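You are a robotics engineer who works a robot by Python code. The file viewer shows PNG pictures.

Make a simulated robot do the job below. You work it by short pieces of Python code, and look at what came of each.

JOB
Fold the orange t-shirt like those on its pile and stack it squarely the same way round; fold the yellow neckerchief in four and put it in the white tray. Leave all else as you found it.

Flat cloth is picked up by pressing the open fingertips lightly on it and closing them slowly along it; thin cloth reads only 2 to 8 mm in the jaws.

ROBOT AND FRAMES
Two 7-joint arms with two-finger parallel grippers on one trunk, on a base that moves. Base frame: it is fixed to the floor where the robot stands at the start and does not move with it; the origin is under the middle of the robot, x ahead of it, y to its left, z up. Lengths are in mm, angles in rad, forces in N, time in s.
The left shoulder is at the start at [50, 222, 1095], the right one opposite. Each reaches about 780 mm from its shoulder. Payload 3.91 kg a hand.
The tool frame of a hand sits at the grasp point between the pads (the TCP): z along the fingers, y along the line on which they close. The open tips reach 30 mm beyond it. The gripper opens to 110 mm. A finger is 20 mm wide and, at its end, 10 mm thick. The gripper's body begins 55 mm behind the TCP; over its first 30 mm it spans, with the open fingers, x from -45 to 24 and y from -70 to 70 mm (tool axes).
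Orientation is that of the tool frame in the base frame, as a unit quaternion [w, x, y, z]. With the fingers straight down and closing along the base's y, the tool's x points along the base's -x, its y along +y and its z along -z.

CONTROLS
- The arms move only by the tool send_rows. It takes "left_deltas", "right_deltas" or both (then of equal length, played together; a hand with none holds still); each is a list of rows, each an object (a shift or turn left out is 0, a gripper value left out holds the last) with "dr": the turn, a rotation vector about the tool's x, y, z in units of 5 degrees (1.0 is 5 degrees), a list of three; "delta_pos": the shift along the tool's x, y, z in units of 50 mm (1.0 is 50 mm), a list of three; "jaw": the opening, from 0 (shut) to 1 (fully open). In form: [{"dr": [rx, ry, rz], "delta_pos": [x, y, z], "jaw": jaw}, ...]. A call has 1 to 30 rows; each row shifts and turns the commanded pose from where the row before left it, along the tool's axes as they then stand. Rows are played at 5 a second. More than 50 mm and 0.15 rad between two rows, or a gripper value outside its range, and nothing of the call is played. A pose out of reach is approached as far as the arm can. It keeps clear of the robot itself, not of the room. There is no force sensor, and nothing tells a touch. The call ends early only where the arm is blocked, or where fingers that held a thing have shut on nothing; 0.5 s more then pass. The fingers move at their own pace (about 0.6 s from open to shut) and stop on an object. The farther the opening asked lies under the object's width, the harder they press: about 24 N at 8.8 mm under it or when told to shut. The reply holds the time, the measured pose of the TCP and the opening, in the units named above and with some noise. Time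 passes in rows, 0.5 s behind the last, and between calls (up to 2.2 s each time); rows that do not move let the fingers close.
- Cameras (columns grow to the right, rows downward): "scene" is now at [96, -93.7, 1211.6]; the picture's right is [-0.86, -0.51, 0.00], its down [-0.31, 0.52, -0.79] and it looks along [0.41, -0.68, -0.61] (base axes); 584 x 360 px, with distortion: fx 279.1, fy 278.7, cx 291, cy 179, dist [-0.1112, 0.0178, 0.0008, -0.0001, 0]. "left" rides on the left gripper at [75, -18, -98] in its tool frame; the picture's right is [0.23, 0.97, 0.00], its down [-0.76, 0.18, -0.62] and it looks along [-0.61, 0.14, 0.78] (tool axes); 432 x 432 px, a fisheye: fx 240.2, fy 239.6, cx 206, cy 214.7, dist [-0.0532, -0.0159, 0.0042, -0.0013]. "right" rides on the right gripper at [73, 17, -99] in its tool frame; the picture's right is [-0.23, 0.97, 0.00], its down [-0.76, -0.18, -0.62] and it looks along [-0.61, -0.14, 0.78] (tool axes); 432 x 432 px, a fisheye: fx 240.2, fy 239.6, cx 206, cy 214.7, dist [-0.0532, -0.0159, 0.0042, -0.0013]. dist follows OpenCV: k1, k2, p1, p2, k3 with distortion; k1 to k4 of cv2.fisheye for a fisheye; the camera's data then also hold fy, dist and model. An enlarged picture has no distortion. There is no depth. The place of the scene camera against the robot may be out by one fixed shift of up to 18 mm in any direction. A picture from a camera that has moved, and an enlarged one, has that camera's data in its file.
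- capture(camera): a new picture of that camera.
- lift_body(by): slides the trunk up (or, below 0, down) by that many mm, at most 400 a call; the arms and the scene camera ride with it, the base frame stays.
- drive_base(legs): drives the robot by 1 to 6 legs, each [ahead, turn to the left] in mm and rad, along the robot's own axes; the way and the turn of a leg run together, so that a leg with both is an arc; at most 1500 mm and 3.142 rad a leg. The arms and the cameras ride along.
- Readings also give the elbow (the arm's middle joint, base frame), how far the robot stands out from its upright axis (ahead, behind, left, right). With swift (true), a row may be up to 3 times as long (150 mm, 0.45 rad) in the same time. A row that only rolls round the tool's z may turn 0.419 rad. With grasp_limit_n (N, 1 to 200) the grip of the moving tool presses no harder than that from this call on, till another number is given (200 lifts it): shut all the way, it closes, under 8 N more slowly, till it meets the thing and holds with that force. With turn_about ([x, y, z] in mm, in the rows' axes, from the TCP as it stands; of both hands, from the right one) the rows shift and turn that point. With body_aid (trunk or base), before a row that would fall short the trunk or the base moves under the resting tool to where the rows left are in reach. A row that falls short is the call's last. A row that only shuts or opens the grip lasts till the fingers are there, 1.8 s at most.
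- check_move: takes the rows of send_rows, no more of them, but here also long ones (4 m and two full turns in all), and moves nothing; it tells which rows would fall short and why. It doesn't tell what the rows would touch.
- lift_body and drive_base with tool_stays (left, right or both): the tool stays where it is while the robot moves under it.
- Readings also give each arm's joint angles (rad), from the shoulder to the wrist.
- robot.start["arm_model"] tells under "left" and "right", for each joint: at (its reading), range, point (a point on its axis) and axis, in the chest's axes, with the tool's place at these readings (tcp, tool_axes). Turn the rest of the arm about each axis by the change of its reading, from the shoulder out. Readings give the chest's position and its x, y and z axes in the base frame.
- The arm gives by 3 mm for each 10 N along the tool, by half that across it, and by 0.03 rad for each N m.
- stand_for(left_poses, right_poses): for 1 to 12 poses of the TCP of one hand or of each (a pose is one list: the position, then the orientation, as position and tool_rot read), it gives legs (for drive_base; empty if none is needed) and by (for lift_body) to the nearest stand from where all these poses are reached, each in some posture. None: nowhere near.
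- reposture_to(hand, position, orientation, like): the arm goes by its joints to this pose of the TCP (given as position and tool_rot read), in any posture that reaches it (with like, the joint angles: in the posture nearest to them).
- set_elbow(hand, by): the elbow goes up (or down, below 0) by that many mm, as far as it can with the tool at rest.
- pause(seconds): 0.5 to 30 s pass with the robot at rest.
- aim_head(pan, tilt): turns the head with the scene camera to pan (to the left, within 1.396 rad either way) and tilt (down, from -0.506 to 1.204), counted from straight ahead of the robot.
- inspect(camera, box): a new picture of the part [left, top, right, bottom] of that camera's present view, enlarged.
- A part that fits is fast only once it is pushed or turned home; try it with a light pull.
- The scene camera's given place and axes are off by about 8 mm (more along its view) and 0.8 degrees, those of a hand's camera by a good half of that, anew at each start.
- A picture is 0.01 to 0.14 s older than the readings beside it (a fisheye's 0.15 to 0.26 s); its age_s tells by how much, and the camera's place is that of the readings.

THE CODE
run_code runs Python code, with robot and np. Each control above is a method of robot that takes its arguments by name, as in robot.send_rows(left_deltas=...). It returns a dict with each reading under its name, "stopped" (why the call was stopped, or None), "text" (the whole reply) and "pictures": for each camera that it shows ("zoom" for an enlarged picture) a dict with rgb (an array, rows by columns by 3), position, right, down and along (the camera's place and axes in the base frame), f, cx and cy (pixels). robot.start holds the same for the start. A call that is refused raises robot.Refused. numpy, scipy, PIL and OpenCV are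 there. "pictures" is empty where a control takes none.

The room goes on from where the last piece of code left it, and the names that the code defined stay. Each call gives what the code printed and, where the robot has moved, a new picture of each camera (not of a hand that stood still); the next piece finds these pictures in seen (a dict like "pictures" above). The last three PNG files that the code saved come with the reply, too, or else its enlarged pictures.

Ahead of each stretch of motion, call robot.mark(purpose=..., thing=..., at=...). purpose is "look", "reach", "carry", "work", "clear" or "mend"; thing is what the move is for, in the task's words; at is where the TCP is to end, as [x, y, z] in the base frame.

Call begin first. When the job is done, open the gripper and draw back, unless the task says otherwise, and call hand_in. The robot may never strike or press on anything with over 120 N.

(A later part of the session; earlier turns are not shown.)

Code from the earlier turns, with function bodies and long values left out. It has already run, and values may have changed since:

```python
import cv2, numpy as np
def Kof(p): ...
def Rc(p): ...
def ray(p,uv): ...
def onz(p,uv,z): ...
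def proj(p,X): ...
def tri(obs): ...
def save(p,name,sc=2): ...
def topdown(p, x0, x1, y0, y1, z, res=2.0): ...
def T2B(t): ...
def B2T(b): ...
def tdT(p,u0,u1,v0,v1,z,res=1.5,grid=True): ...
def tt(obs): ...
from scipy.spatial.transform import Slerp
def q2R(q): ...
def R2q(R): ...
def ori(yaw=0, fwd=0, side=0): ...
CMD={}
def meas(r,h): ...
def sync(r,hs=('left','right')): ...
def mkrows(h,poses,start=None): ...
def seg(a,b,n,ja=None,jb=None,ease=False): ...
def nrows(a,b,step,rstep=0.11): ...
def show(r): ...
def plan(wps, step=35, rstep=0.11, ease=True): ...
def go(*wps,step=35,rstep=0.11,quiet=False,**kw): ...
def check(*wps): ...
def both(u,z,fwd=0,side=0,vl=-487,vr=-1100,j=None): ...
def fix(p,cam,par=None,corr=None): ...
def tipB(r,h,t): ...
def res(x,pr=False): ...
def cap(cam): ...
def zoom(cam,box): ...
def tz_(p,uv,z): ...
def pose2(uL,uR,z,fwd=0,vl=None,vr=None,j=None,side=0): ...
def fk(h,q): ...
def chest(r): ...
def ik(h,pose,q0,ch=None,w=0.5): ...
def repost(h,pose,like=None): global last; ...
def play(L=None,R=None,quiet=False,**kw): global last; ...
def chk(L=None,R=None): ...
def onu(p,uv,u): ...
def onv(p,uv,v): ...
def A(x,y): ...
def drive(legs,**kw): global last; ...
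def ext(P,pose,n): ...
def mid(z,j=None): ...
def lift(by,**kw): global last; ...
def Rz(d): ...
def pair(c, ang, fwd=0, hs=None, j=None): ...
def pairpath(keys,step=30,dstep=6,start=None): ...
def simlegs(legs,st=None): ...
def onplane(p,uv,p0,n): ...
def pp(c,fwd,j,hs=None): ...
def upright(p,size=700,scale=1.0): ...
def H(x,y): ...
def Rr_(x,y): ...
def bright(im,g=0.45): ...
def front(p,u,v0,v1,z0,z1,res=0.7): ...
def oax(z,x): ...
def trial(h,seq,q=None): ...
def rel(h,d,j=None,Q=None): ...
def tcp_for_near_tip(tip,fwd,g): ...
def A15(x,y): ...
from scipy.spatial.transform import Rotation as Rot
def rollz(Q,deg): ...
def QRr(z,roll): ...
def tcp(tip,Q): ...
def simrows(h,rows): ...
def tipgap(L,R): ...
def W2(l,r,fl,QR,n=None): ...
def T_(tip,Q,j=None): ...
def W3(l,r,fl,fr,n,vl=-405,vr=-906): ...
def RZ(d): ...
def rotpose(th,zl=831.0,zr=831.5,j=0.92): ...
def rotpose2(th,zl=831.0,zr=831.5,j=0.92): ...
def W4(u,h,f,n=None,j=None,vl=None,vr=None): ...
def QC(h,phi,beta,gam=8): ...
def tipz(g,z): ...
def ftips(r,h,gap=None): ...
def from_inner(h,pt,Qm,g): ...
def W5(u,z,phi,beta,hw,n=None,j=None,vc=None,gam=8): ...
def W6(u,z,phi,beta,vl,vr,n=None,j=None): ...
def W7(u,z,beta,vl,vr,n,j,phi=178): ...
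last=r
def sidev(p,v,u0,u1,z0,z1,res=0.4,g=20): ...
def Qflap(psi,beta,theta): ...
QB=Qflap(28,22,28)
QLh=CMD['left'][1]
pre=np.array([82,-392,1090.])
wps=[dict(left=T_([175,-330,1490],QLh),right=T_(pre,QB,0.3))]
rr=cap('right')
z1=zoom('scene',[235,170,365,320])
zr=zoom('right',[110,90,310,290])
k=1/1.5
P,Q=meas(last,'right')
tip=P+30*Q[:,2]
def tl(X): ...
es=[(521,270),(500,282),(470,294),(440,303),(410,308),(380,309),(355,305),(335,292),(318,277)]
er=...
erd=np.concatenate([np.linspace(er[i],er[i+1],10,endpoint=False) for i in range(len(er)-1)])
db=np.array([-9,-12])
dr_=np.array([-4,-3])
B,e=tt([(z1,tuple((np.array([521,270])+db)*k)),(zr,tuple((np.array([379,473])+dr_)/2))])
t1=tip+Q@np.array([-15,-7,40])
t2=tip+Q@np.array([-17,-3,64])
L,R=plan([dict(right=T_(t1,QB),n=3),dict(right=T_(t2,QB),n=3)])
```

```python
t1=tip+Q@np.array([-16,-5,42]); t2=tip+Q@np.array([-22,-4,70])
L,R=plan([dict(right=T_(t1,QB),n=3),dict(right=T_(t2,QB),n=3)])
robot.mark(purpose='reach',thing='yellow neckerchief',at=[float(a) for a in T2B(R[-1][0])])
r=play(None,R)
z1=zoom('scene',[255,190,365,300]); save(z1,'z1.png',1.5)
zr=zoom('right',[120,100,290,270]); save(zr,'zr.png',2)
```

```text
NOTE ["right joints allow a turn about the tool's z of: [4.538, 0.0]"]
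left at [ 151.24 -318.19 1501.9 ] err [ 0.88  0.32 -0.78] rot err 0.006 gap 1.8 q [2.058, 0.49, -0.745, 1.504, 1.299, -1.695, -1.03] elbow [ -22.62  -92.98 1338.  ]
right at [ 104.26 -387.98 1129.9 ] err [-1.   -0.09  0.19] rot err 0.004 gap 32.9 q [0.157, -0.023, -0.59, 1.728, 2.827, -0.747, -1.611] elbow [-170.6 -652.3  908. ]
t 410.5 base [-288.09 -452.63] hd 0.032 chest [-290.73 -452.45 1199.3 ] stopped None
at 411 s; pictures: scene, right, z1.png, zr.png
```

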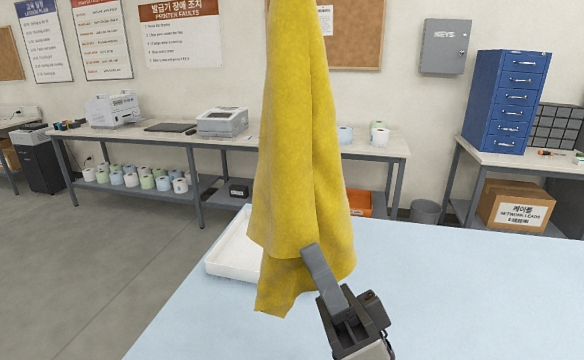

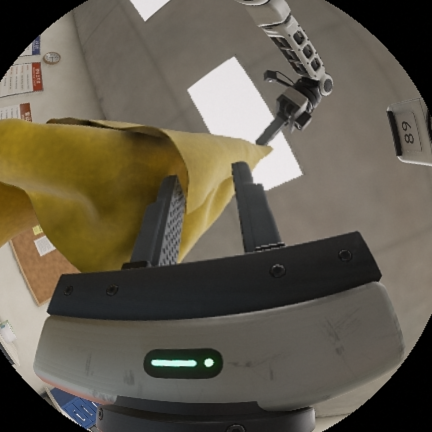

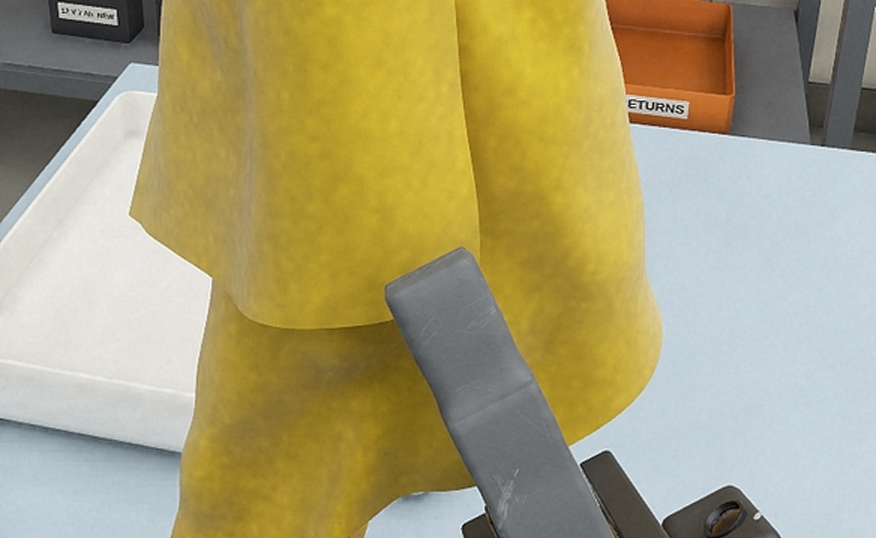

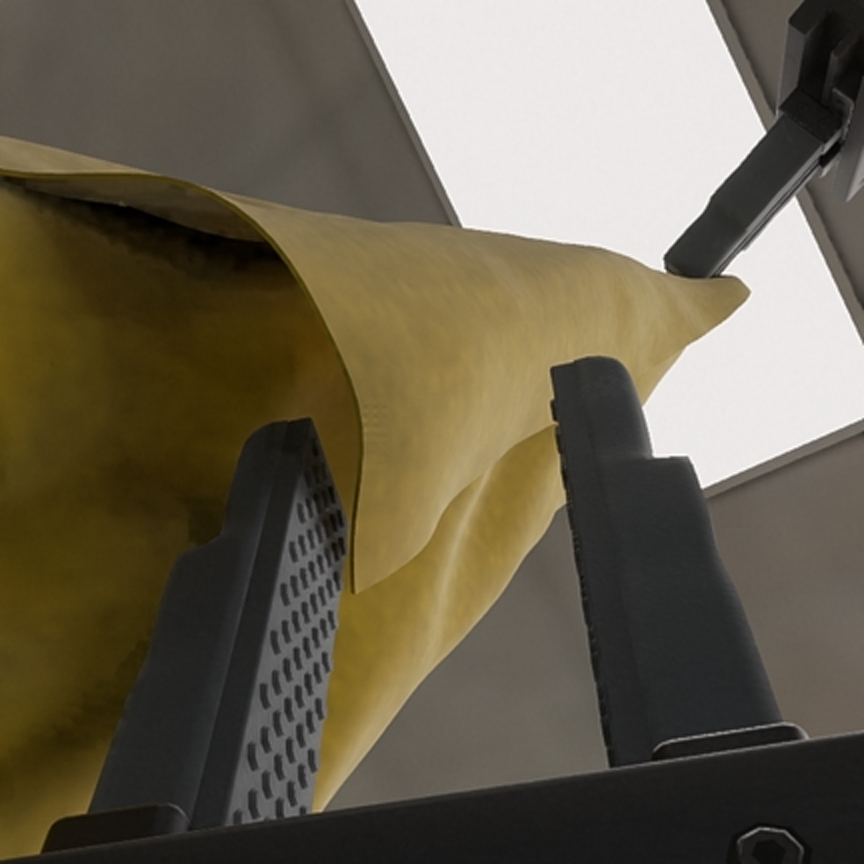

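```python
P,Q=meas(last,'right'); tip=P+30*Q[:,2]
for sx in (-1,1):
    X=tip+Q@np.array([9*sx,22,0]); print(sx,proj(z1,T2B(X)[None])[0]*1.5)
    X=tip+Q@np.array([9*sx,-17,0]); print(sx,proj(zr,T2B(X)[None])[0]*2)
db=np.array([-10,-14]); dr_=np.array([-4,-3])
er=np.array([(355,593),(357,520),(360,450),(356,390),(338,340),(310,290),(275,240),(230,200),(180,180),(100,172),(0,172)],float)
erd=np.concatenate([np.linspace(er[i],er[i+1],10,endpoint=False) for i in range(len(er)-1)])
for p in [(480,285),(480,295),(392,320),(360,325),(320,328),(280,327)]:
    best=min(((tt([(z1,tuple((np.array(p)+db)*k)),(zr,tuple((q+dr_)/2))]),q) for q in erd),key=lambda a:abs(a[0][1][0]))
    print(p,best[1].round(0),best[0][0].round(0),best[0][1],tl(best[0][0]))
for p in [(480,280),(480,290),(480,300),(480,310)]:
    X,e=tt([(z1,tuple((np.array(p)+db)*k)),(zr,tuple((er[0]+dr_)/2))]); print('B',p,X.round(0),e,tl(X))
```

```text
-1 [447.24 219.29]
-1 [342.45 518.54]
1 [373.32 256.81]
1 [306.04 413.94]
(480, 285) [355. 593.] [ 122. -386. 1135.] [1.1, 1.1] [ -8.5 -13.8 -20.4]
(480, 295) [355. 593.] [ 121. -387. 1133.] [1.3, 1.3] [ -7.2 -13.2 -22.4]
(392, 320) [359. 438.] [ 108. -369. 1132.] [0.1, 0.1] [ 13.5  -7.5 -17.4]
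(360, 325) [351. 375.] [ 105. -362. 1132.] [0.0, 0.0] [ 20.7  -6.7 -14.8]
(320, 328) [316. 300.] [ 104. -352. 1130.] [0.1, 0.1] [ 29.5  -8.7 -11.7]
(280, 327) [252. 220.] [ 105. -341. 1127.] [0.1, 0.1] [ 38.8 -13.7  -8.1]
B (480, 280) [ 123. -386. 1136.] [1.0, 1.0] [ -9.1 -14.1 -19.5]
B (480, 290) [ 122. -387. 1134.] [1.2, 1.2] [ -7.9 -13.5 -21.4]
B (480, 300) [ 120. -387. 1132.] [1.3, 1.3] [ -6.6 -13.  -23.3]
B (480, 310) [ 119. -387. 1130.] [1.5, 1.5] [ -5.4 -12.4 -25.3]
at 411 s; pictures: none, as the robot has not moved
```

```python
t3=t2+QB@np.array([4,-2,2])
L,R=plan([dict(right=T_(t3,QB,0.0),n=3),dict(right=T_(t3,QB,0.0),n=1)])
r=play(None,R)
z1=zoom('scene',[255,190,365,300]); save(z1,'z1.png',1.5)
zr=zoom('right',[120,100,290,270]); save(zr,'zr.png',2)
```

```text
NOTE ["right joints allow a turn about the tool's z of: [4.538, 0.0]"]
left at [ 151.14 -318.23 1501.9 ] err [ 0.78  0.28 -0.78] rot err 0.006 gap 1.8 q [2.058, 0.489, -0.745, 1.504, 1.299, -1.695, -1.03] elbow [ -22.62  -92.98 1338.  ]
right at [ 104.79 -382.87 1129.1 ] err [-0.97  0.21  0.12] rot err 0.004 gap 1.8 q [0.161, -0.037, -0.593, 1.714, 2.822, -0.75, -1.616] elbow [-169.79 -648.79  909.  ]
t 411.5 base [-288.09 -452.63] hd 0.032 chest [-290.64 -452.42 1199.3 ] stopped None
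at 412 s; pictures: scene, right, z1.png, zr.png
```

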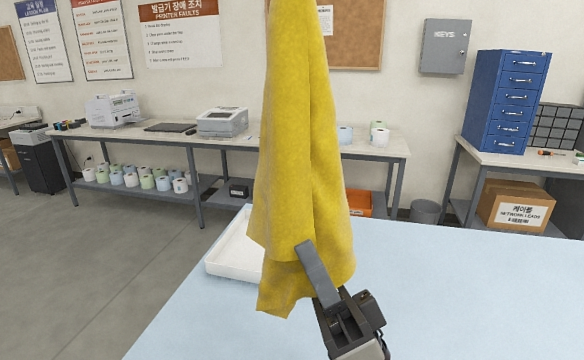

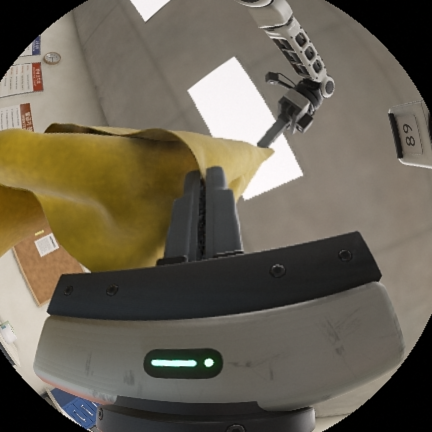

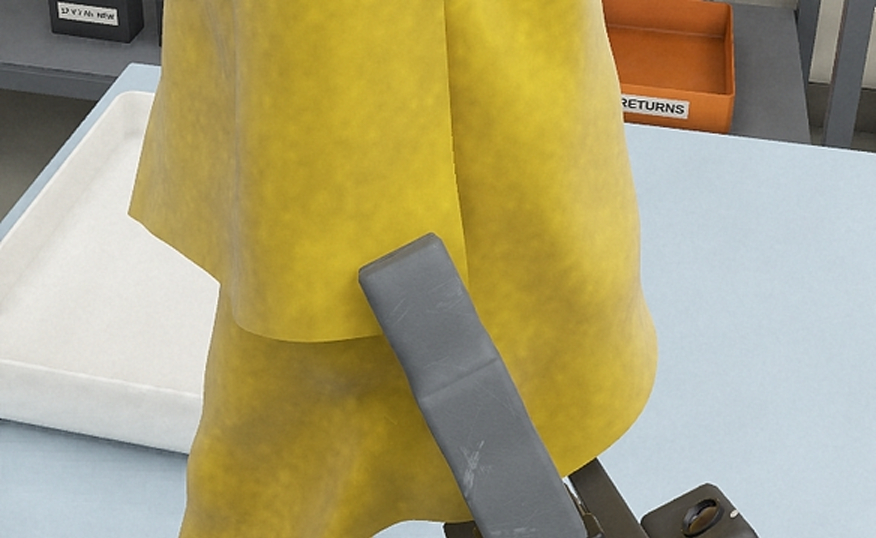

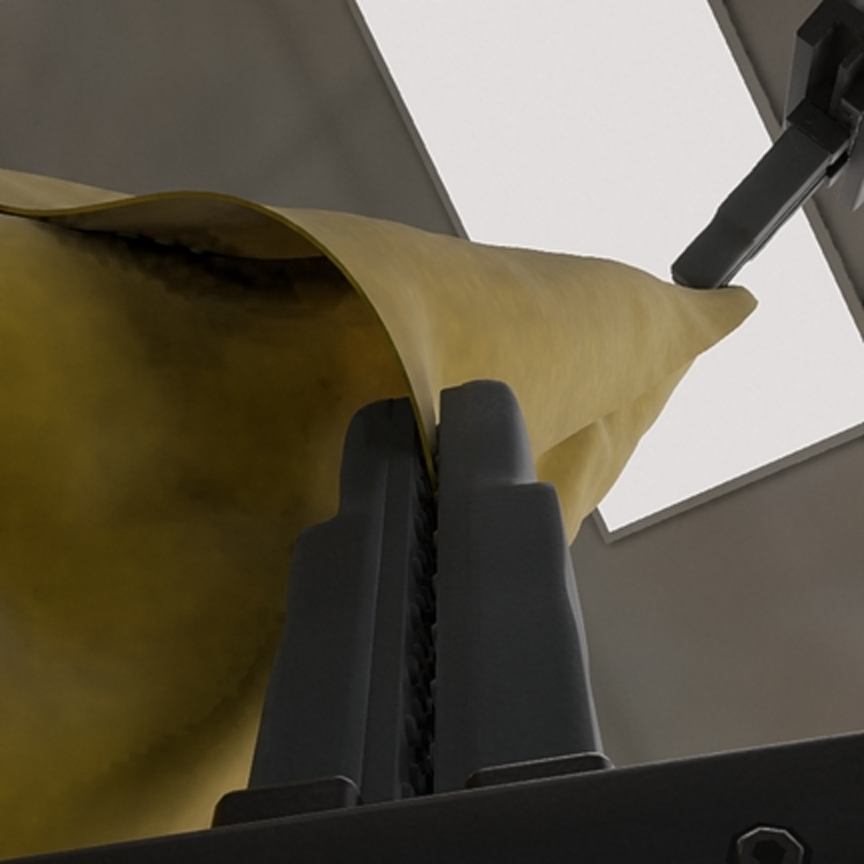

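```python
def Qzy(z,y):
    z=np.array(z,float); z/=np.linalg.norm(z); y=np.array(y,float); y-=z*(y@z); y/=np.linalg.norm(y)
    return np.stack([np.cross(y,z),y,z],1)
def tipof(h): return CMD[h][0]+30*CMD[h][1][:,2]
def RV(d): return Rot.from_rotvec([0,-np.radians(d),0]).as_matrix()   # down -> +u
def QL_(f,a=32): # in-plane angle a from the side edge, swung forward by f
    return RV(f)@Qzy([0,-np.sin(np.radians(a)),-np.cos(np.radians(a))],[1,0,0])
def QR_(f,b=24,tilt=0):
    Q=Qzy([0,np.cos(np.radians(b)),-np.sin(np.radians(b))],[-1,0,0])
    Q=Q@Rot.from_rotvec([np.radians(tilt),0,0]).as_matrix()
    return RV(f)@Q
print(QL_(25).round(2)); print(QR_(0).round(2)); print(QR_(90,24,-45).round(2))
A0,B0=tipof('left'),tipof('right'); A1=np.array([50,8,1218.]); B1=np.array([50,-330,1224.])
d0=(A0-B0); l0=np.linalg.norm(d0); d0/=l0; d1=(A1-B1); l1=np.linalg.norm(d1); d1/=l1
om=np.arccos(d0@d1); print(l0,l1,om)
sL=Slerp([0,1],Rot.from_matrix([CMD['left'][1],QL_(25)])); sR=Slerp([0,1],Rot.from_matrix([CMD['right'][1],QR_(0)]))
N=20; L=[];R=[]
for i in range(1,N+1):
    t=i/N; t=0.5*t+0.5*(3*t*t-2*t**3)
    d=(np.sin((1-t)*om)*d0+np.sin(t*om)*d1)/np.sin(om)
    w=1-(1-t)**2.2
    Bt=B0+(B1-B0)*np.array([w,t*t,w])+np.array([0,-25,0])*np.sin(np.pi*t)
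    At=Bt+d*(l0*(1-t)+l1*t-12*np.sin(np.pi*t))
    Ql,Qr=sL(t).as_matrix(),sR(t).as_matrix()
    L.append((tcp(At,Ql),Ql,None)); R.append((tcp(Bt,Qr),Qr,None))
r=chk(L,R)
for h,P in (('left',L),('right',R)):
    q=np.array(last[h+'_joint angles'])
    for x in P[1::3]+[P[-1]]:
        q,e,el=ik(h,x[:2],q); print(h,q.round(2),round(e),el.round(0),'tip',(x[0]+30*x[1][:,2]).round(0))
print(max(np.linalg.norm(a[0]-b[0]) for a,b in zip(L,L[1:])), max(Rot.from_matrix(a[1].T@b[1]).magnitude() for a,b in zip(R,R[1:])))
```

```text
[[ 0.22  0.91  0.36]
 [ 0.85  0.   -0.53]
 [-0.48  0.42 -0.77]]
[[ 0.   -1.    0.  ]
 [-0.41  0.    0.91]
 [-0.91  0.   -0.41]]
[[ 0.91 -0.29  0.29]
 [-0.41 -0.65  0.65]
 [-0.   -0.71 -0.71]]
344.1031591187034 338.0532502432124 1.478471369513146
every row is in reach
left [ 2.07  0.53 -0.71  1.48  1.36 -1.75 -1.05] 0 [ -30.  -81. 1339.] tip [ 165. -303. 1492.]
left [ 2.07  0.64 -0.65  1.45  1.47 -1.86 -1.08] 0 [ -46.  -54. 1331.] tip [ 144. -247. 1484.]
left [ 2.01  0.79 -0.58  1.44  1.6  -1.97 -1.1 ] 0 [ -66.  -19. 1308.] tip [ 120. -181. 1455.]
left [ 1.93  1.02 -0.6   1.46  1.79 -2.   -1.15] 0 [-108.   24. 1273.] tip [  96. -114. 1403.]
left [ 1.74  1.25 -0.59  1.48  1.94 -1.99 -1.26] 0 [-158.   54. 1233.] tip [  75.  -56. 1336.]
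left [ 1.56  1.47 -0.68  1.49  2.08 -1.91 -1.42] 0 [-217.   68. 1214.] tip [  60.  -14. 1269.]
left [ 1.46  1.6  -0.8   1.5   2.16 -1.83 -1.56] 0 [-252.   69. 1213.] tip [  50.    8. 1218.]
left [ 1.46  1.6  -0.8   1.5   2.16 -1.83 -1.56] 0 [-252.   69. 1213.] tip [  50.    8. 1218.]
right [ 0.19  0.06 -0.61  1.81  2.79 -0.67 -1.56] 0 [-160. -677.  910.] tip [ 105. -373. 1163.]
right [ 0.31  0.28 -0.68  1.98  2.73 -0.49 -1.44] 0 [-127. -740.  929.] tip [  89. -381. 1181.]
right [ 0.57  0.56 -0.82  2.13  2.69 -0.32 -1.27] 0 [ -76. -814.  989.] tip [  73. -385. 1199.]
right [ 1.04  0.78 -1.11  2.21  2.66 -0.2  -1.05] 0 [ -28. -863. 1094.] tip [  60. -380. 1213.]
right [ 1.62  0.81 -1.51  2.2   2.61 -0.18 -0.81] 0 [  -6. -867. 1211.] tip [  53. -365. 1220.]
right [ 2.01  0.69 -1.75  2.13  2.58 -0.23 -0.63] 0 [  -7. -840. 1298.] tip [  50. -346. 1224.]
right [ 2.19  0.58 -1.83  2.06  2.56 -0.31 -0.54] 0 [ -13. -811. 1346.] tip [  50. -330. 1224.]
right [ 2.19  0.58 -1.83  2.06  2.56 -0.31 -0.54] 0 [ -13. -811. 1346.] tip [  50. -330. 1224.]
30.268651740882376 0.0977735270416806
at 412 s; pictures: scene
```

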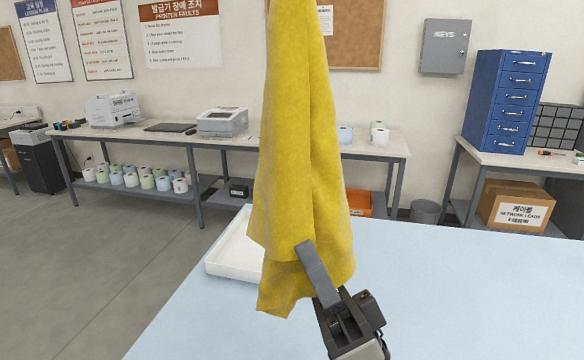

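```python
def spread(A1,B1,QL1,QR1,N=20):
    A0,B0=tipof('left'),tipof('right')
    d0=(A0-B0); l0=np.linalg.norm(d0); d0/=l0; d1=(A1-B1); l1=np.linalg.norm(d1); d1/=l1; om=np.arccos(d0@d1)
    sL=Slerp([0,1],Rot.from_matrix([CMD['left'][1],QL1])); sR=Slerp([0,1],Rot.from_matrix([CMD['right'][1],QR1]))
    L=[];R=[]
    for i in range(1,N+1):
        t=i/N; t=0.5*t+0.5*(3*t*t-2*t**3)
        d=(np.sin((1-t)*om)*d0+np.sin(t*om)*d1)/np.sin(om); w=1-(1-t)**2.2
        Bt=B0+(B1-B0)*np.array([0.5*w+0.5*t,t*t,w])+np.array([0,-35,0])*np.sin(np.pi*t)
        At=Bt+d*(l0*(1-t)+l1*t-12*np.sin(np.pi*t))
        Ql,Qr=sL(t*t).as_matrix(),sR(t).as_matrix()
        L.append((tcp(At,Ql),Ql,None)); R.append((tcp(Bt,Qr),Qr,None))
    return L,R
L,R=spread(np.array([-5,8,1212.]),np.array([-5,-331,1220.]),QL_(25),QR_(0))
def W5(u,h,fl,fr,tilt=0,n=None,vl=8,vr=-338,dh=8,al=32):
    d=dict(left=T_([u,vl,800+h],QL_(fl,al)),right=T_([u,vr,800+h+dh],QR_(fr,24,tilt)))
    if n: d['n']=n
    return d
sv=dict(CMD); CMD['left']=L[-1][:2]; CMD['right']=R[-1][:2]
L2,R2=plan([W5(-15,355,22,0),W5(120,300,25,0),W5(265,185,35,10),W5(200,150,45,35,-10),W5(110,80,45,65,-30),W5(55,10,45,90,-45,dh=0)])
CMD.update(sv)
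r=chk(L+L2,R+R2)
for h,P in (('left',L+L2),('right',R+R2)):
    q=np.array(last[h+'_joint angles'])
    for x in P[1::3]+[P[-1]]:
        q,e,el=ik(h,x[:2],q); print(h,q.round(2),round(e),el.round(0),'tip',(x[0]+30*x[1][:,2]).round(0))
```

```text
left hand would fall short: row 21 (row 21: joint 5 at its end (1 is at the shoulder); short by 20.0 mm and 0.0 rad; another posture of the arm reaches the last pose; with body_aid the robot looks for a place from which the rows are in reach)
left [ 2.06  0.55 -0.71  1.54  1.34 -1.73 -1.05] 0 [ -31.  -77. 1335.] tip [ 162. -305. 1491.]
left [ 2.03  0.68 -0.63  1.6   1.44 -1.8  -1.07] 0 [ -49.  -42. 1320.] tip [ 134. -253. 1483.]
left [ 1.96  0.87 -0.53  1.67  1.59 -1.88 -1.09] 0 [ -78.   -1. 1290.] tip [ 100. -190. 1452.]
left [ 1.79  1.11 -0.42  1.72  1.79 -1.92 -1.14] 0 [-126.   39. 1247.] tip [  66. -123. 1399.]
left [ 1.58  1.47 -0.46  1.72  2.06 -1.83 -1.3 ] 0 [-220.   68. 1218.] tip [  36.  -62. 1331.]
left [ 1.51  1.73 -0.71  1.68  2.24 -1.78 -1.5 ] 0 [-291.   66. 1216.] tip [  11.  -17. 1263.]
left [ 1.46  1.81 -0.87  1.63  2.29 -1.79 -1.61] 0 [-314.   62. 1218.] tip [  -5.    8. 1212.]
left [ 1.41  1.86 -1.07  1.7   2.28 -1.61 -1.74] 0 [-324.   59. 1220.] tip [  12.    8. 1144.]
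left [ 1.36  1.63 -1.11  1.54  2.18 -1.49 -1.77] 0 [-258.   69. 1208.] tip [  93.    8. 1111.]
left [ 1.29  1.44 -1.16  1.35  2.14 -1.34 -1.89] 0 [-201.   66. 1191.] tip [ 168.    8. 1062.]
left [ 1.22  1.21 -1.17  1.06  2.14 -1.21 -2.08] 0 [-140.   47. 1164.] tip [ 241.    8. 1004.]
left [ 1.04  1.27 -1.15  1.15  2.29 -1.01 -2.26] 0 [-164.   54. 1154.] tip [233.   8. 967.]
left [ 0.85  1.45 -1.2   1.36  2.58 -0.8  -2.54] 0 [-214.   66. 1169.] tip [182.   8. 936.]
left [ 0.51  1.55 -1.09  1.46  2.85 -0.71 -2.84] 0 [-240.   69. 1183.] tip [128.   8. 894.]
left [-0.68  1.44  0.01  1.46  2.85 -0.7  -2.98] 0 [-267.   66. 1157.] tip [ 82.   8. 845.]
left [-0.65  1.3   0.01  1.42  2.72 -0.74 -2.99] 0 [-291.   57. 1124.] tip [ 55.   8. 810.]
right [ 0.18  0.07 -0.61  1.82  2.79 -0.66 -1.56] 0 [-163. -679.  909.] tip [ 102. -375. 1163.]
right [ 0.28  0.31 -0.67  2.02  2.73 -0.49 -1.45] 0 [-137. -747.  927.] tip [  78. -387. 1180.]
right [ 0.52  0.61 -0.8   2.21  2.7  -0.3  -1.29] 0 [ -91. -826.  986.] tip [  53. -395. 1196.]
right [ 1.01  0.85 -1.12  2.33  2.69 -0.14 -1.09] 0 [ -43. -878. 1096.] tip [  31. -390. 1209.]
right [ 1.71  0.87 -1.61  2.36  2.74 -0.06 -0.91] 0 [ -20. -879. 1228.] tip [  13. -373. 1217.]
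right [ 2.18  0.7  -1.88  2.31  2.81 -0.07 -0.77] 0 [ -27. -844. 1332.] tip [   2. -350. 1220.]
right [ 2.4   0.55 -1.96  2.25  2.85 -0.13 -0.68] 0 [ -45. -807. 1388.] tip [  -5. -331. 1220.]
right [ 2.21  0.55 -2.04  2.28  2.73 -0.02 -0.8 ] 0 [ -11. -806. 1348.] tip [  12. -338. 1152.]
right [ 1.93  0.56 -1.95  1.99  2.69 -0.23 -0.98] 0 [  19. -807. 1285.] tip [  93. -338. 1119.]
right [ 1.68  0.51 -1.85  1.68  2.67 -0.38 -1.2 ] 0 [  40. -792. 1224.] tip [ 168. -338. 1070.]
right [ 1.46  0.39 -1.74  1.3   2.67 -0.55 -1.48] 0 [  51. -758. 1166.] tip [ 241. -338. 1012.]
right [ 1.37  0.4  -1.71  1.32  2.57 -0.5  -1.69] 0 [  47. -759. 1141.] tip [ 232. -338.  975.]
right [ 1.38  0.45 -1.82  1.54  2.4  -0.31 -1.81] 0 [  42. -775. 1143.] tip [ 182. -338.  944.]
right [ 1.58  0.35 -2.18  1.73  2.35 -0.02 -1.85] 0 [  55. -750. 1191.] tip [ 128. -338.  902.]
right [ 1.74  0.02 -2.54  1.85  2.64  0.42 -2.07] 0 [  63. -656. 1235.] tip [  82. -338.  849.]
right [ 1.62 -0.04 -2.56  1.87  2.85  0.62 -2.47] 10 [  63. -638. 1197.] tip [  55. -338.  810.]
at 412 s; pictures: scene
```

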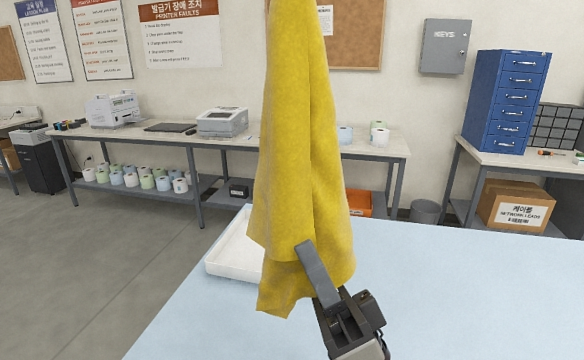

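```python
for al,fe in ((25,20),(20,10),(15,25),(30,10)):
    sv=dict(CMD); CMD['left']=L[-1][:2]; CMD['right']=R[-1][:2]
    L2,R2=plan([W5(-15,355,22,0,al=al),W5(120,300,22,0,al=al),W5(265,185,35,10,al=al),W5(200,150,30,35,-10,al=al),W5(110,80,fe+3,65,-30,al=al),W5(55,10,fe,90,-45,dh=0,al=al)])
    CMD.update(sv)
    print(al,fe); r=chk(L+L2,R+R2)
print({k:v for k,v in r.items() if k!='pictures'})
```

```text
25 20
every row is in reach
20 10
every row is in reach
15 25
every row is in reach
30 10
every row is in reach
{'stopped': None, 'text': 'every row is in reach', 'every row is in reach': ''}
at 412 s; pictures: scene
```

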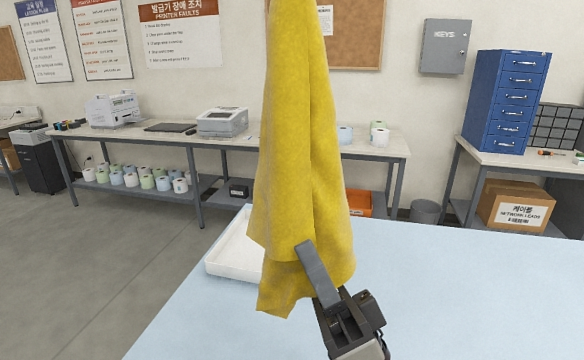

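```python
L,R=spread(np.array([-5,8,1212.]),np.array([-5,-329,1220.]),QL_(22,28),QR_(0),N=22)
r=chk(L,R)
if 'every row' in r['text']:
    robot.mark(purpose='work',thing='yellow neckerchief',at=[float(a) for a in T2B(R[-1][0])])
    r=play(L,R)
    r=robot.aim_head(pan=0.85,tilt=0.95); last=r
    s=cap('scene'); save(s,'s.png',2)
```

```text
every row is in reach
NOTE ["left joints allow a turn about the tool's z of: [1.396, -5.061]", "right joints allow a turn about the tool's z of: [3.665, -3.316]"]
left at [ -14.56   22.72 1235.9 ] err [ 0.36  0.64 -0.66] rot err 0.008 gap 1.8 q [1.468, 1.77, -0.822, 1.646, 2.211, -1.855, -1.532] elbow [-301.29   64.75 1218.  ]
right at [  -5.09 -356.26 1231.8 ] err [-0.09  0.14 -0.4 ] rot err 0.004 gap 1.8 q [2.229, 0.588, -1.789, 2.241, 2.098, -0.229, 0.007] elbow [ -20.54 -814.77 1354.  ]
t 416.8 base [-288.09 -452.63] hd 0.032 chest [-290.6  -452.51 1199.7 ] stopped None
at 419 s; pictures: scene, right, left, s.png
```

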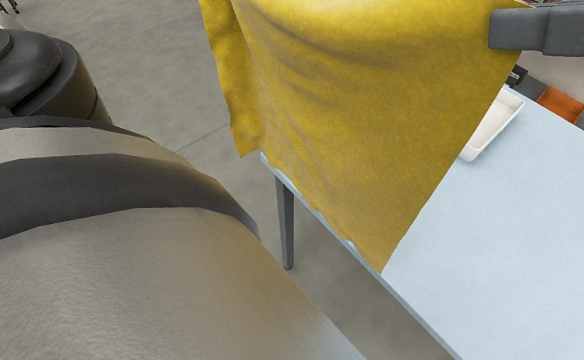

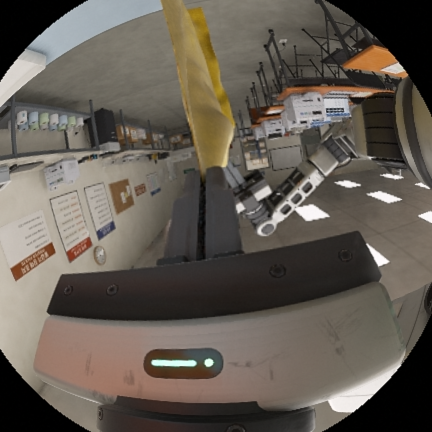

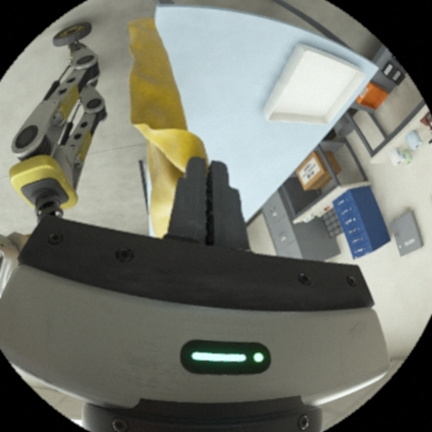

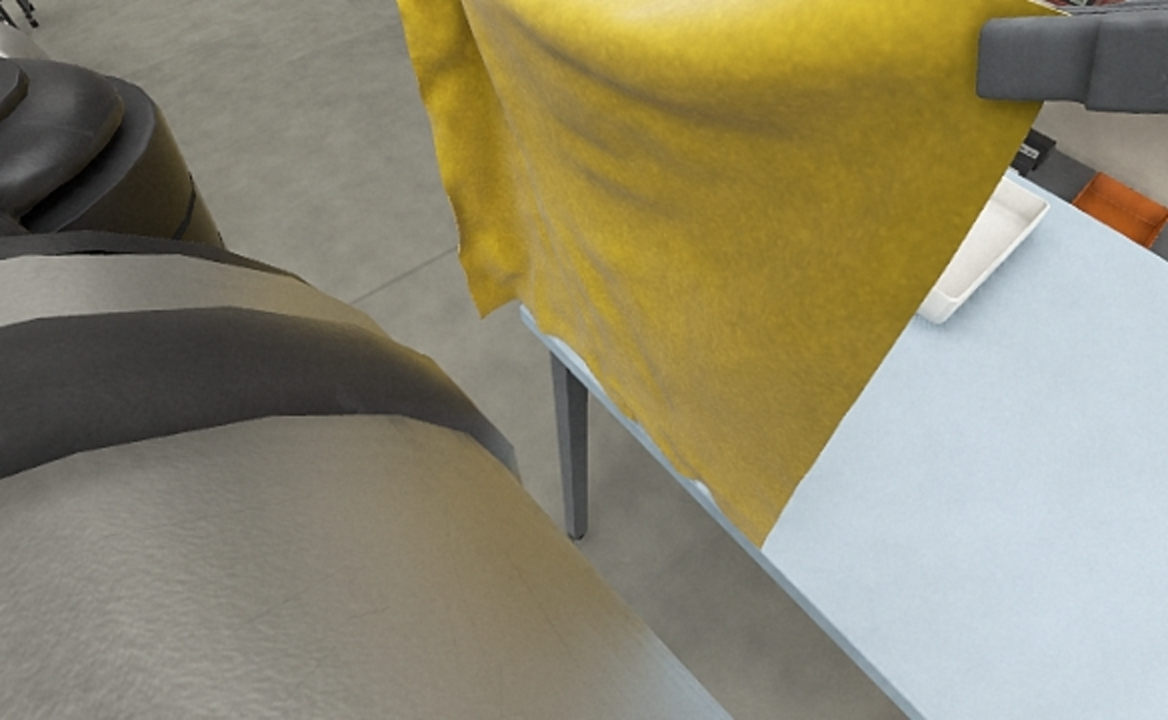

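```python
zl=zoom('left',[100,0,280,250]); save(zl,'zl.png',2)
zr=zoom('right',[140,0,290,220]); save(np.array(zr['rgb'])[::-1,::-1],'zr.png',2)
zr2=zoom('right',[170,100,270,200]); save(np.array(zr2['rgb'])[::-1,::-1],'zr2.png',2)
lf=cap('left')
print(B2T(s['position']))
print(onu(s,(764/2,548/2),0),onu(s,(482/2,319/2),-50),onu(s,(1068/2,14/2),-5))
```

```text
[-199.38 -385.67 1285.67]
[[   0.   -372.98  826.63]] [[-50.   -35.73 849.36]] [[  -5.   -351.37 1233.32]]
at 419 s; pictures: zl.png, zr.png, zr2.png
```

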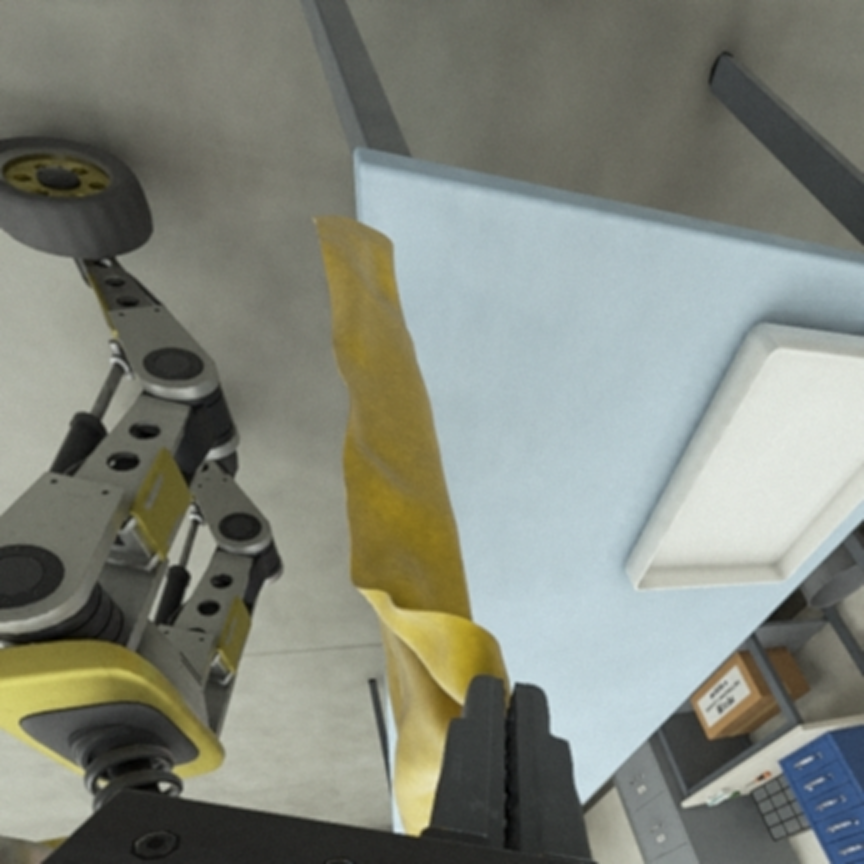

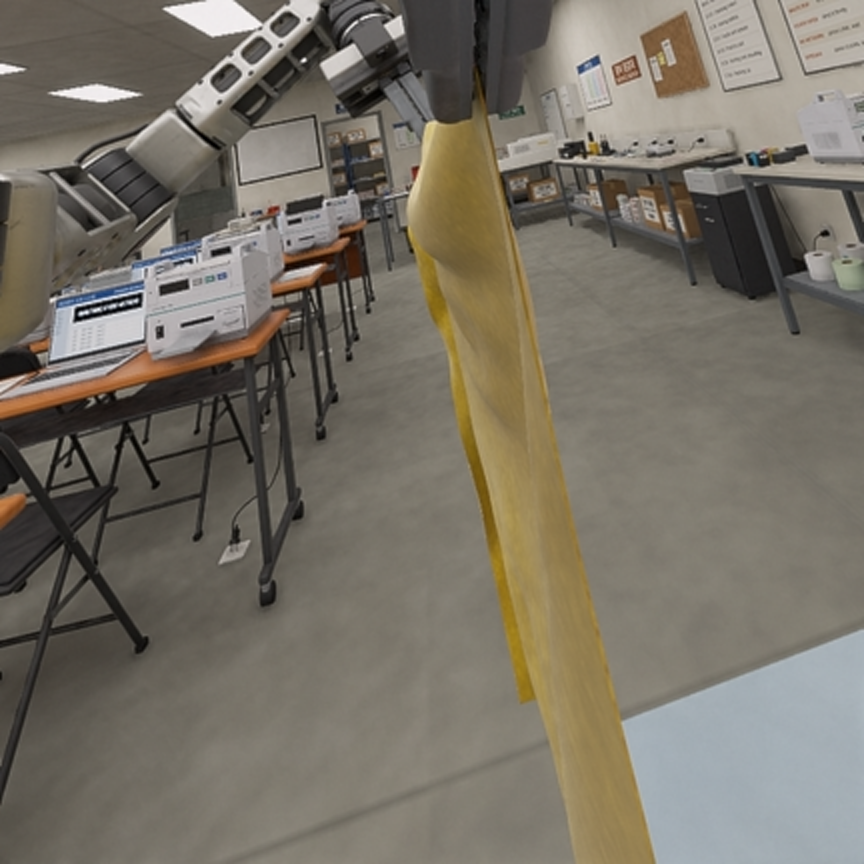

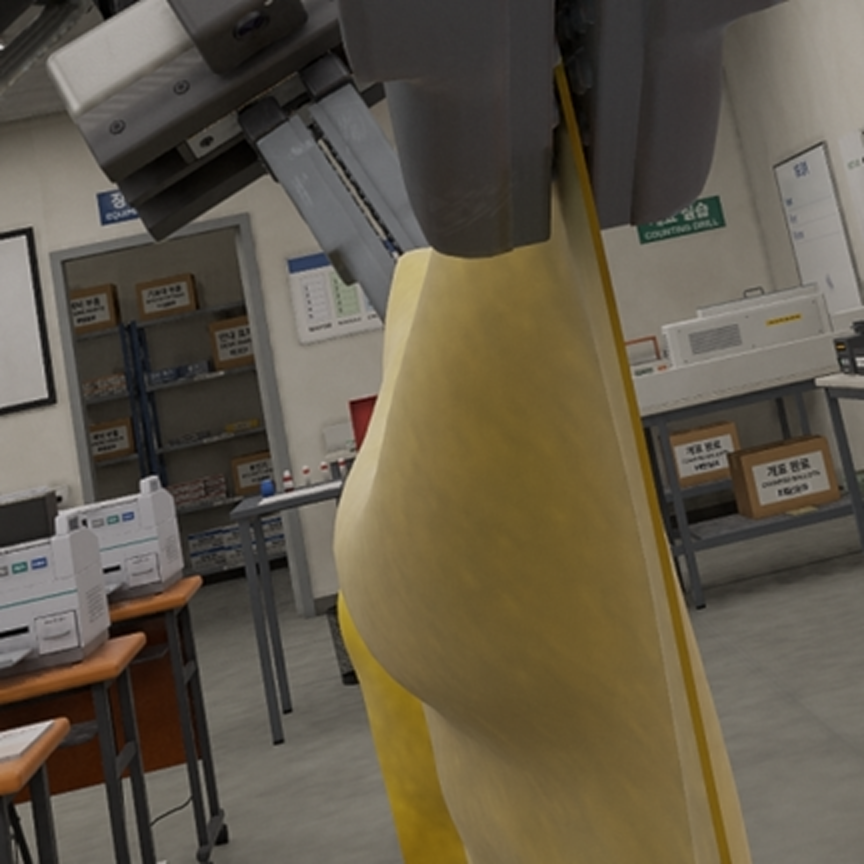

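```python
D,e=tt([(zl,(315/2,217/2)),(s,(482/2,319/2)),(zr,(431-520/2,431-702/2))]); print('D',D,e)
robot.mark(purpose='look',thing='yellow neckerchief',at=[float(a) for a in T2B(CMD['left'][0])])
r=robot.aim_head(pan=0.85,tilt=0.55); last=r
s2=cap('scene'); save(s2,'s.png',2)
uv=proj(s2,T2B(tipof('left'))[None])[0]; print(uv)
zs=zoom('scene',[int(uv[0]-50),int(max(uv[1]-35,0)),int(uv[0]+70),int(uv[1]+75)]); save(zs,'zs.png',2)
```

```text
D [-28.5  -12.25 832.17] [7.1, 15.5, 10.4]
[225.49 102.57]
at 421 s; pictures: scene, s.png, zs.png
```

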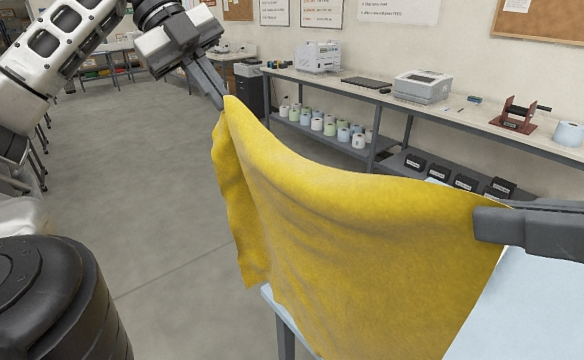

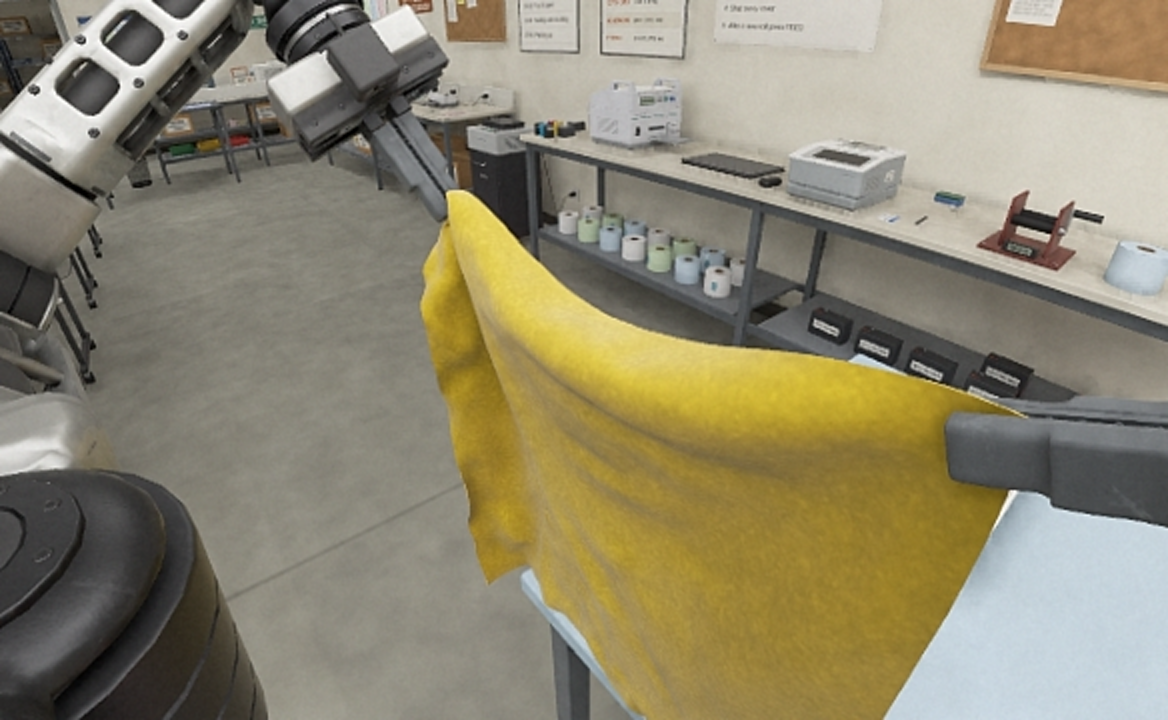

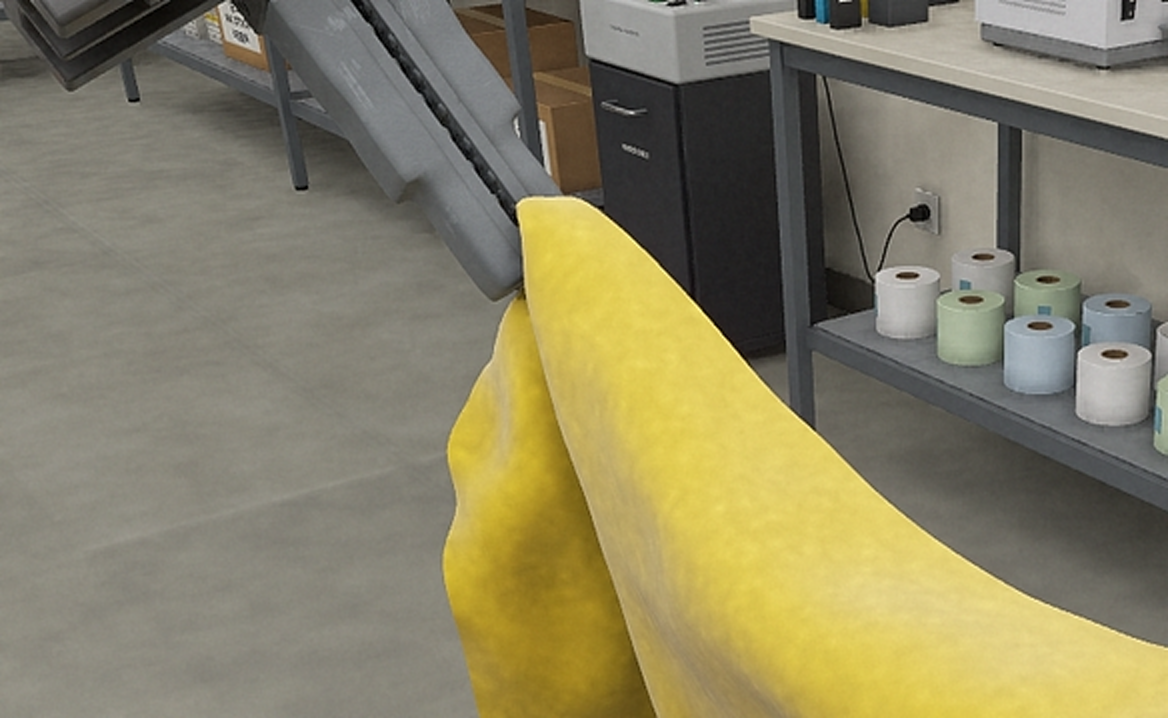

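```python
pts=[(447,192),(470,192),(500,222),(540,262),(580,298),(630,324),(690,341),(750,348),(810,354),(870,365),(930,383),(980,399),(1030,418)]
for bulge in (0,10,20,30):
    X=[]
    for i,p in enumerate(pts):
        x=onu(s2,(p[0]/2,p[1]/2),0)[0]
        for _ in range(4):
            t=np.clip((8-x[1])/350,0,1); x=onu(s2,(p[0]/2,p[1]/2),0+bulge*4*t*(1-t))[0]
        X.append(x)
    X=np.array(X); Y=X[1:]
    print(bulge,'len',np.linalg.norm(np.diff(Y,axis=0),axis=1).sum().round(1),'chord',np.linalg.norm(Y[0]-Y[-1]).round(1)); print(X.round(0)[:,1:].T)
print(proj(s2,T2B(tipof('right'))[None])*2,proj(s2,T2B(tipof('left'))[None])*2)
```

```text
0 len 351.1 chord 340.0
[[  23.  -14.  -52.  -97. -136. -178. -219. -252. -279. -302. -324. -339. -354.]
 [1218. 1225. 1212. 1197. 1187. 1187. 1194. 1205. 1214. 1220. 1223. 1225. 1226.]]
10 len 359.6 chord 343.8
[[  23.  -10.  -44.  -85. -124. -168. -212. -247. -276. -301. -323. -339. -354.]
 [1218. 1224. 1209. 1192. 1179. 1179. 1187. 1200. 1211. 1218. 1222. 1225. 1226.]]
20 len 368.7 chord 346.4
[[  23.   -8.  -37.  -76. -113. -158. -204. -242. -273. -299. -323. -339. -354.]
 [1218. 1223. 1207. 1187. 1173. 1172. 1180. 1194. 1207. 1216. 1221. 1225. 1226.]]
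30 len 378.4 chord 347.5
[[  23.   -7.  -32.  -67. -103. -148. -196. -236. -270. -298. -322. -339. -354.]
 [1218. 1223. 1205. 1183. 1167. 1164. 1173. 1188. 1202. 1213. 1220. 1225. 1226.]]
[[937.06 404.11]] [[450.98 205.13]]
at 421 s; pictures: none, as the robot has not moved
```

```python
def W5(u,h,fl,fr,tilt=0,n=None,vl=10,vr=-339,dh=8,al=28,jl=None,jr=None,du=0):
    d=dict(left=T_([u,vl,800+h],QL_(fl,al),jl),right=T_([u+du,vr,800+h+dh],QR_(fr,24,tilt),jr))
    if n: d['n']=n
    return d
L,R=plan([W5(-28,395,20,0,n=2,vl=9,vr=-335),W5(-28,352,18,0,n=3),W5(10,338,16,0,n=2),W5(90,320,15,0,n=3),W5(150,300,15,0,n=3),W5(170,292,16,0,n=2)])
r=chk(L,R)
if 'every row' in r['text']:
    r=robot.aim_head(pan=0.7,tilt=0.9); last=r
    robot.mark(purpose='work',thing='yellow neckerchief',at=[float(a) for a in T2B(R[-1][0])])
    r=play(L,R)
    s=cap('scene'); save(s,'s.png',2)
    save(tdT(s,-50,300,-450,100,801,0.6),'a.png',1)
```

```text
every row is in reach
NOTE ["left joints allow a turn about the tool's z of: [1.222, -4.712]", "right joints allow a turn about the tool's z of: [4.189, -2.443]"]
left at [ 162.56   24.39 1116.9 ] err [-0.14  0.31 -0.56] rot err 0.002 gap 1.8 q [1.391, 1.26, -1.026, 1.192, 1.904, -1.682, -1.677] elbow [-151.45   52.92 1190.  ]
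right at [ 169.34 -365.87 1112.5 ] err [-0.66  0.54  0.3 ] rot err 0.004 gap 1.8 q [1.494, 0.529, -1.497, 1.662, 2.197, -0.607, -0.768] elbow [  37.59 -796.03 1180.  ]
t 426.1 base [-288.09 -452.63] hd 0.032 chest [-290.86 -452.39 1199.  ] stopped None
at 426 s; pictures: scene, right, left, s.png, a.png
```

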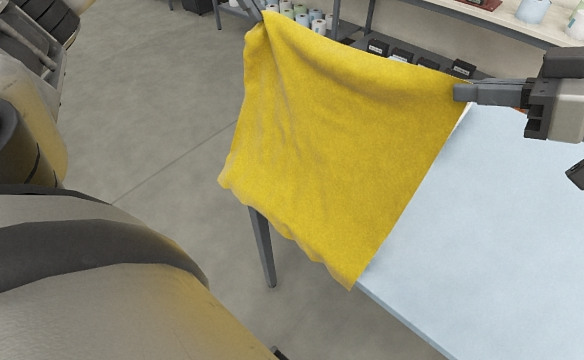

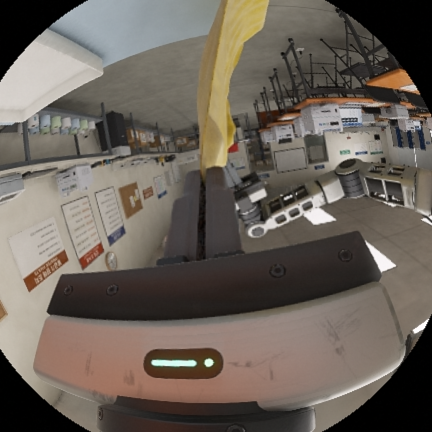

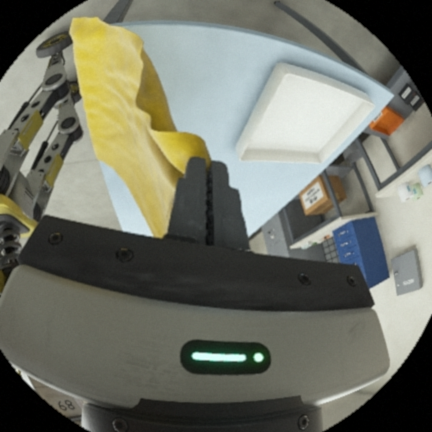

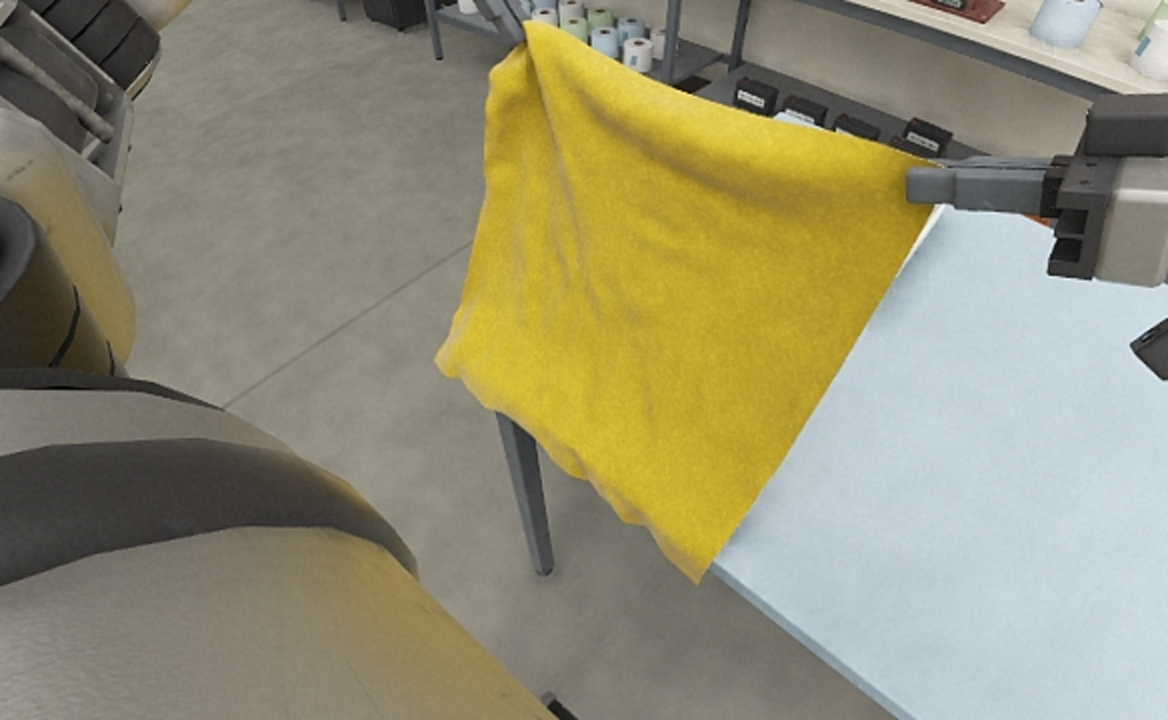

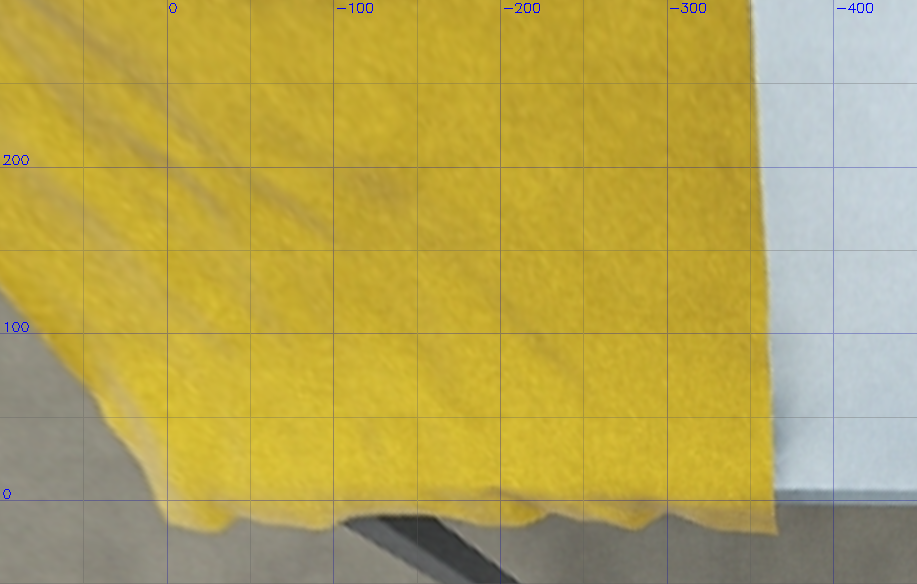

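```python
zs=zoom('scene',[200,130,300,240]); save(zs,'zs.png',1.5)
zl=zoom('left',[50,0,250,220]); save(zl,'zl.png',2)
L,R=plan([W5(225,275,24,3,n=3),W5(270,240,32,8,n=3),W5(283,215,36,10,n=2)])
r=chk(L,R)
```

```text
every row is in reach
at 427 s; pictures: scene, zs.png, zl.png
```

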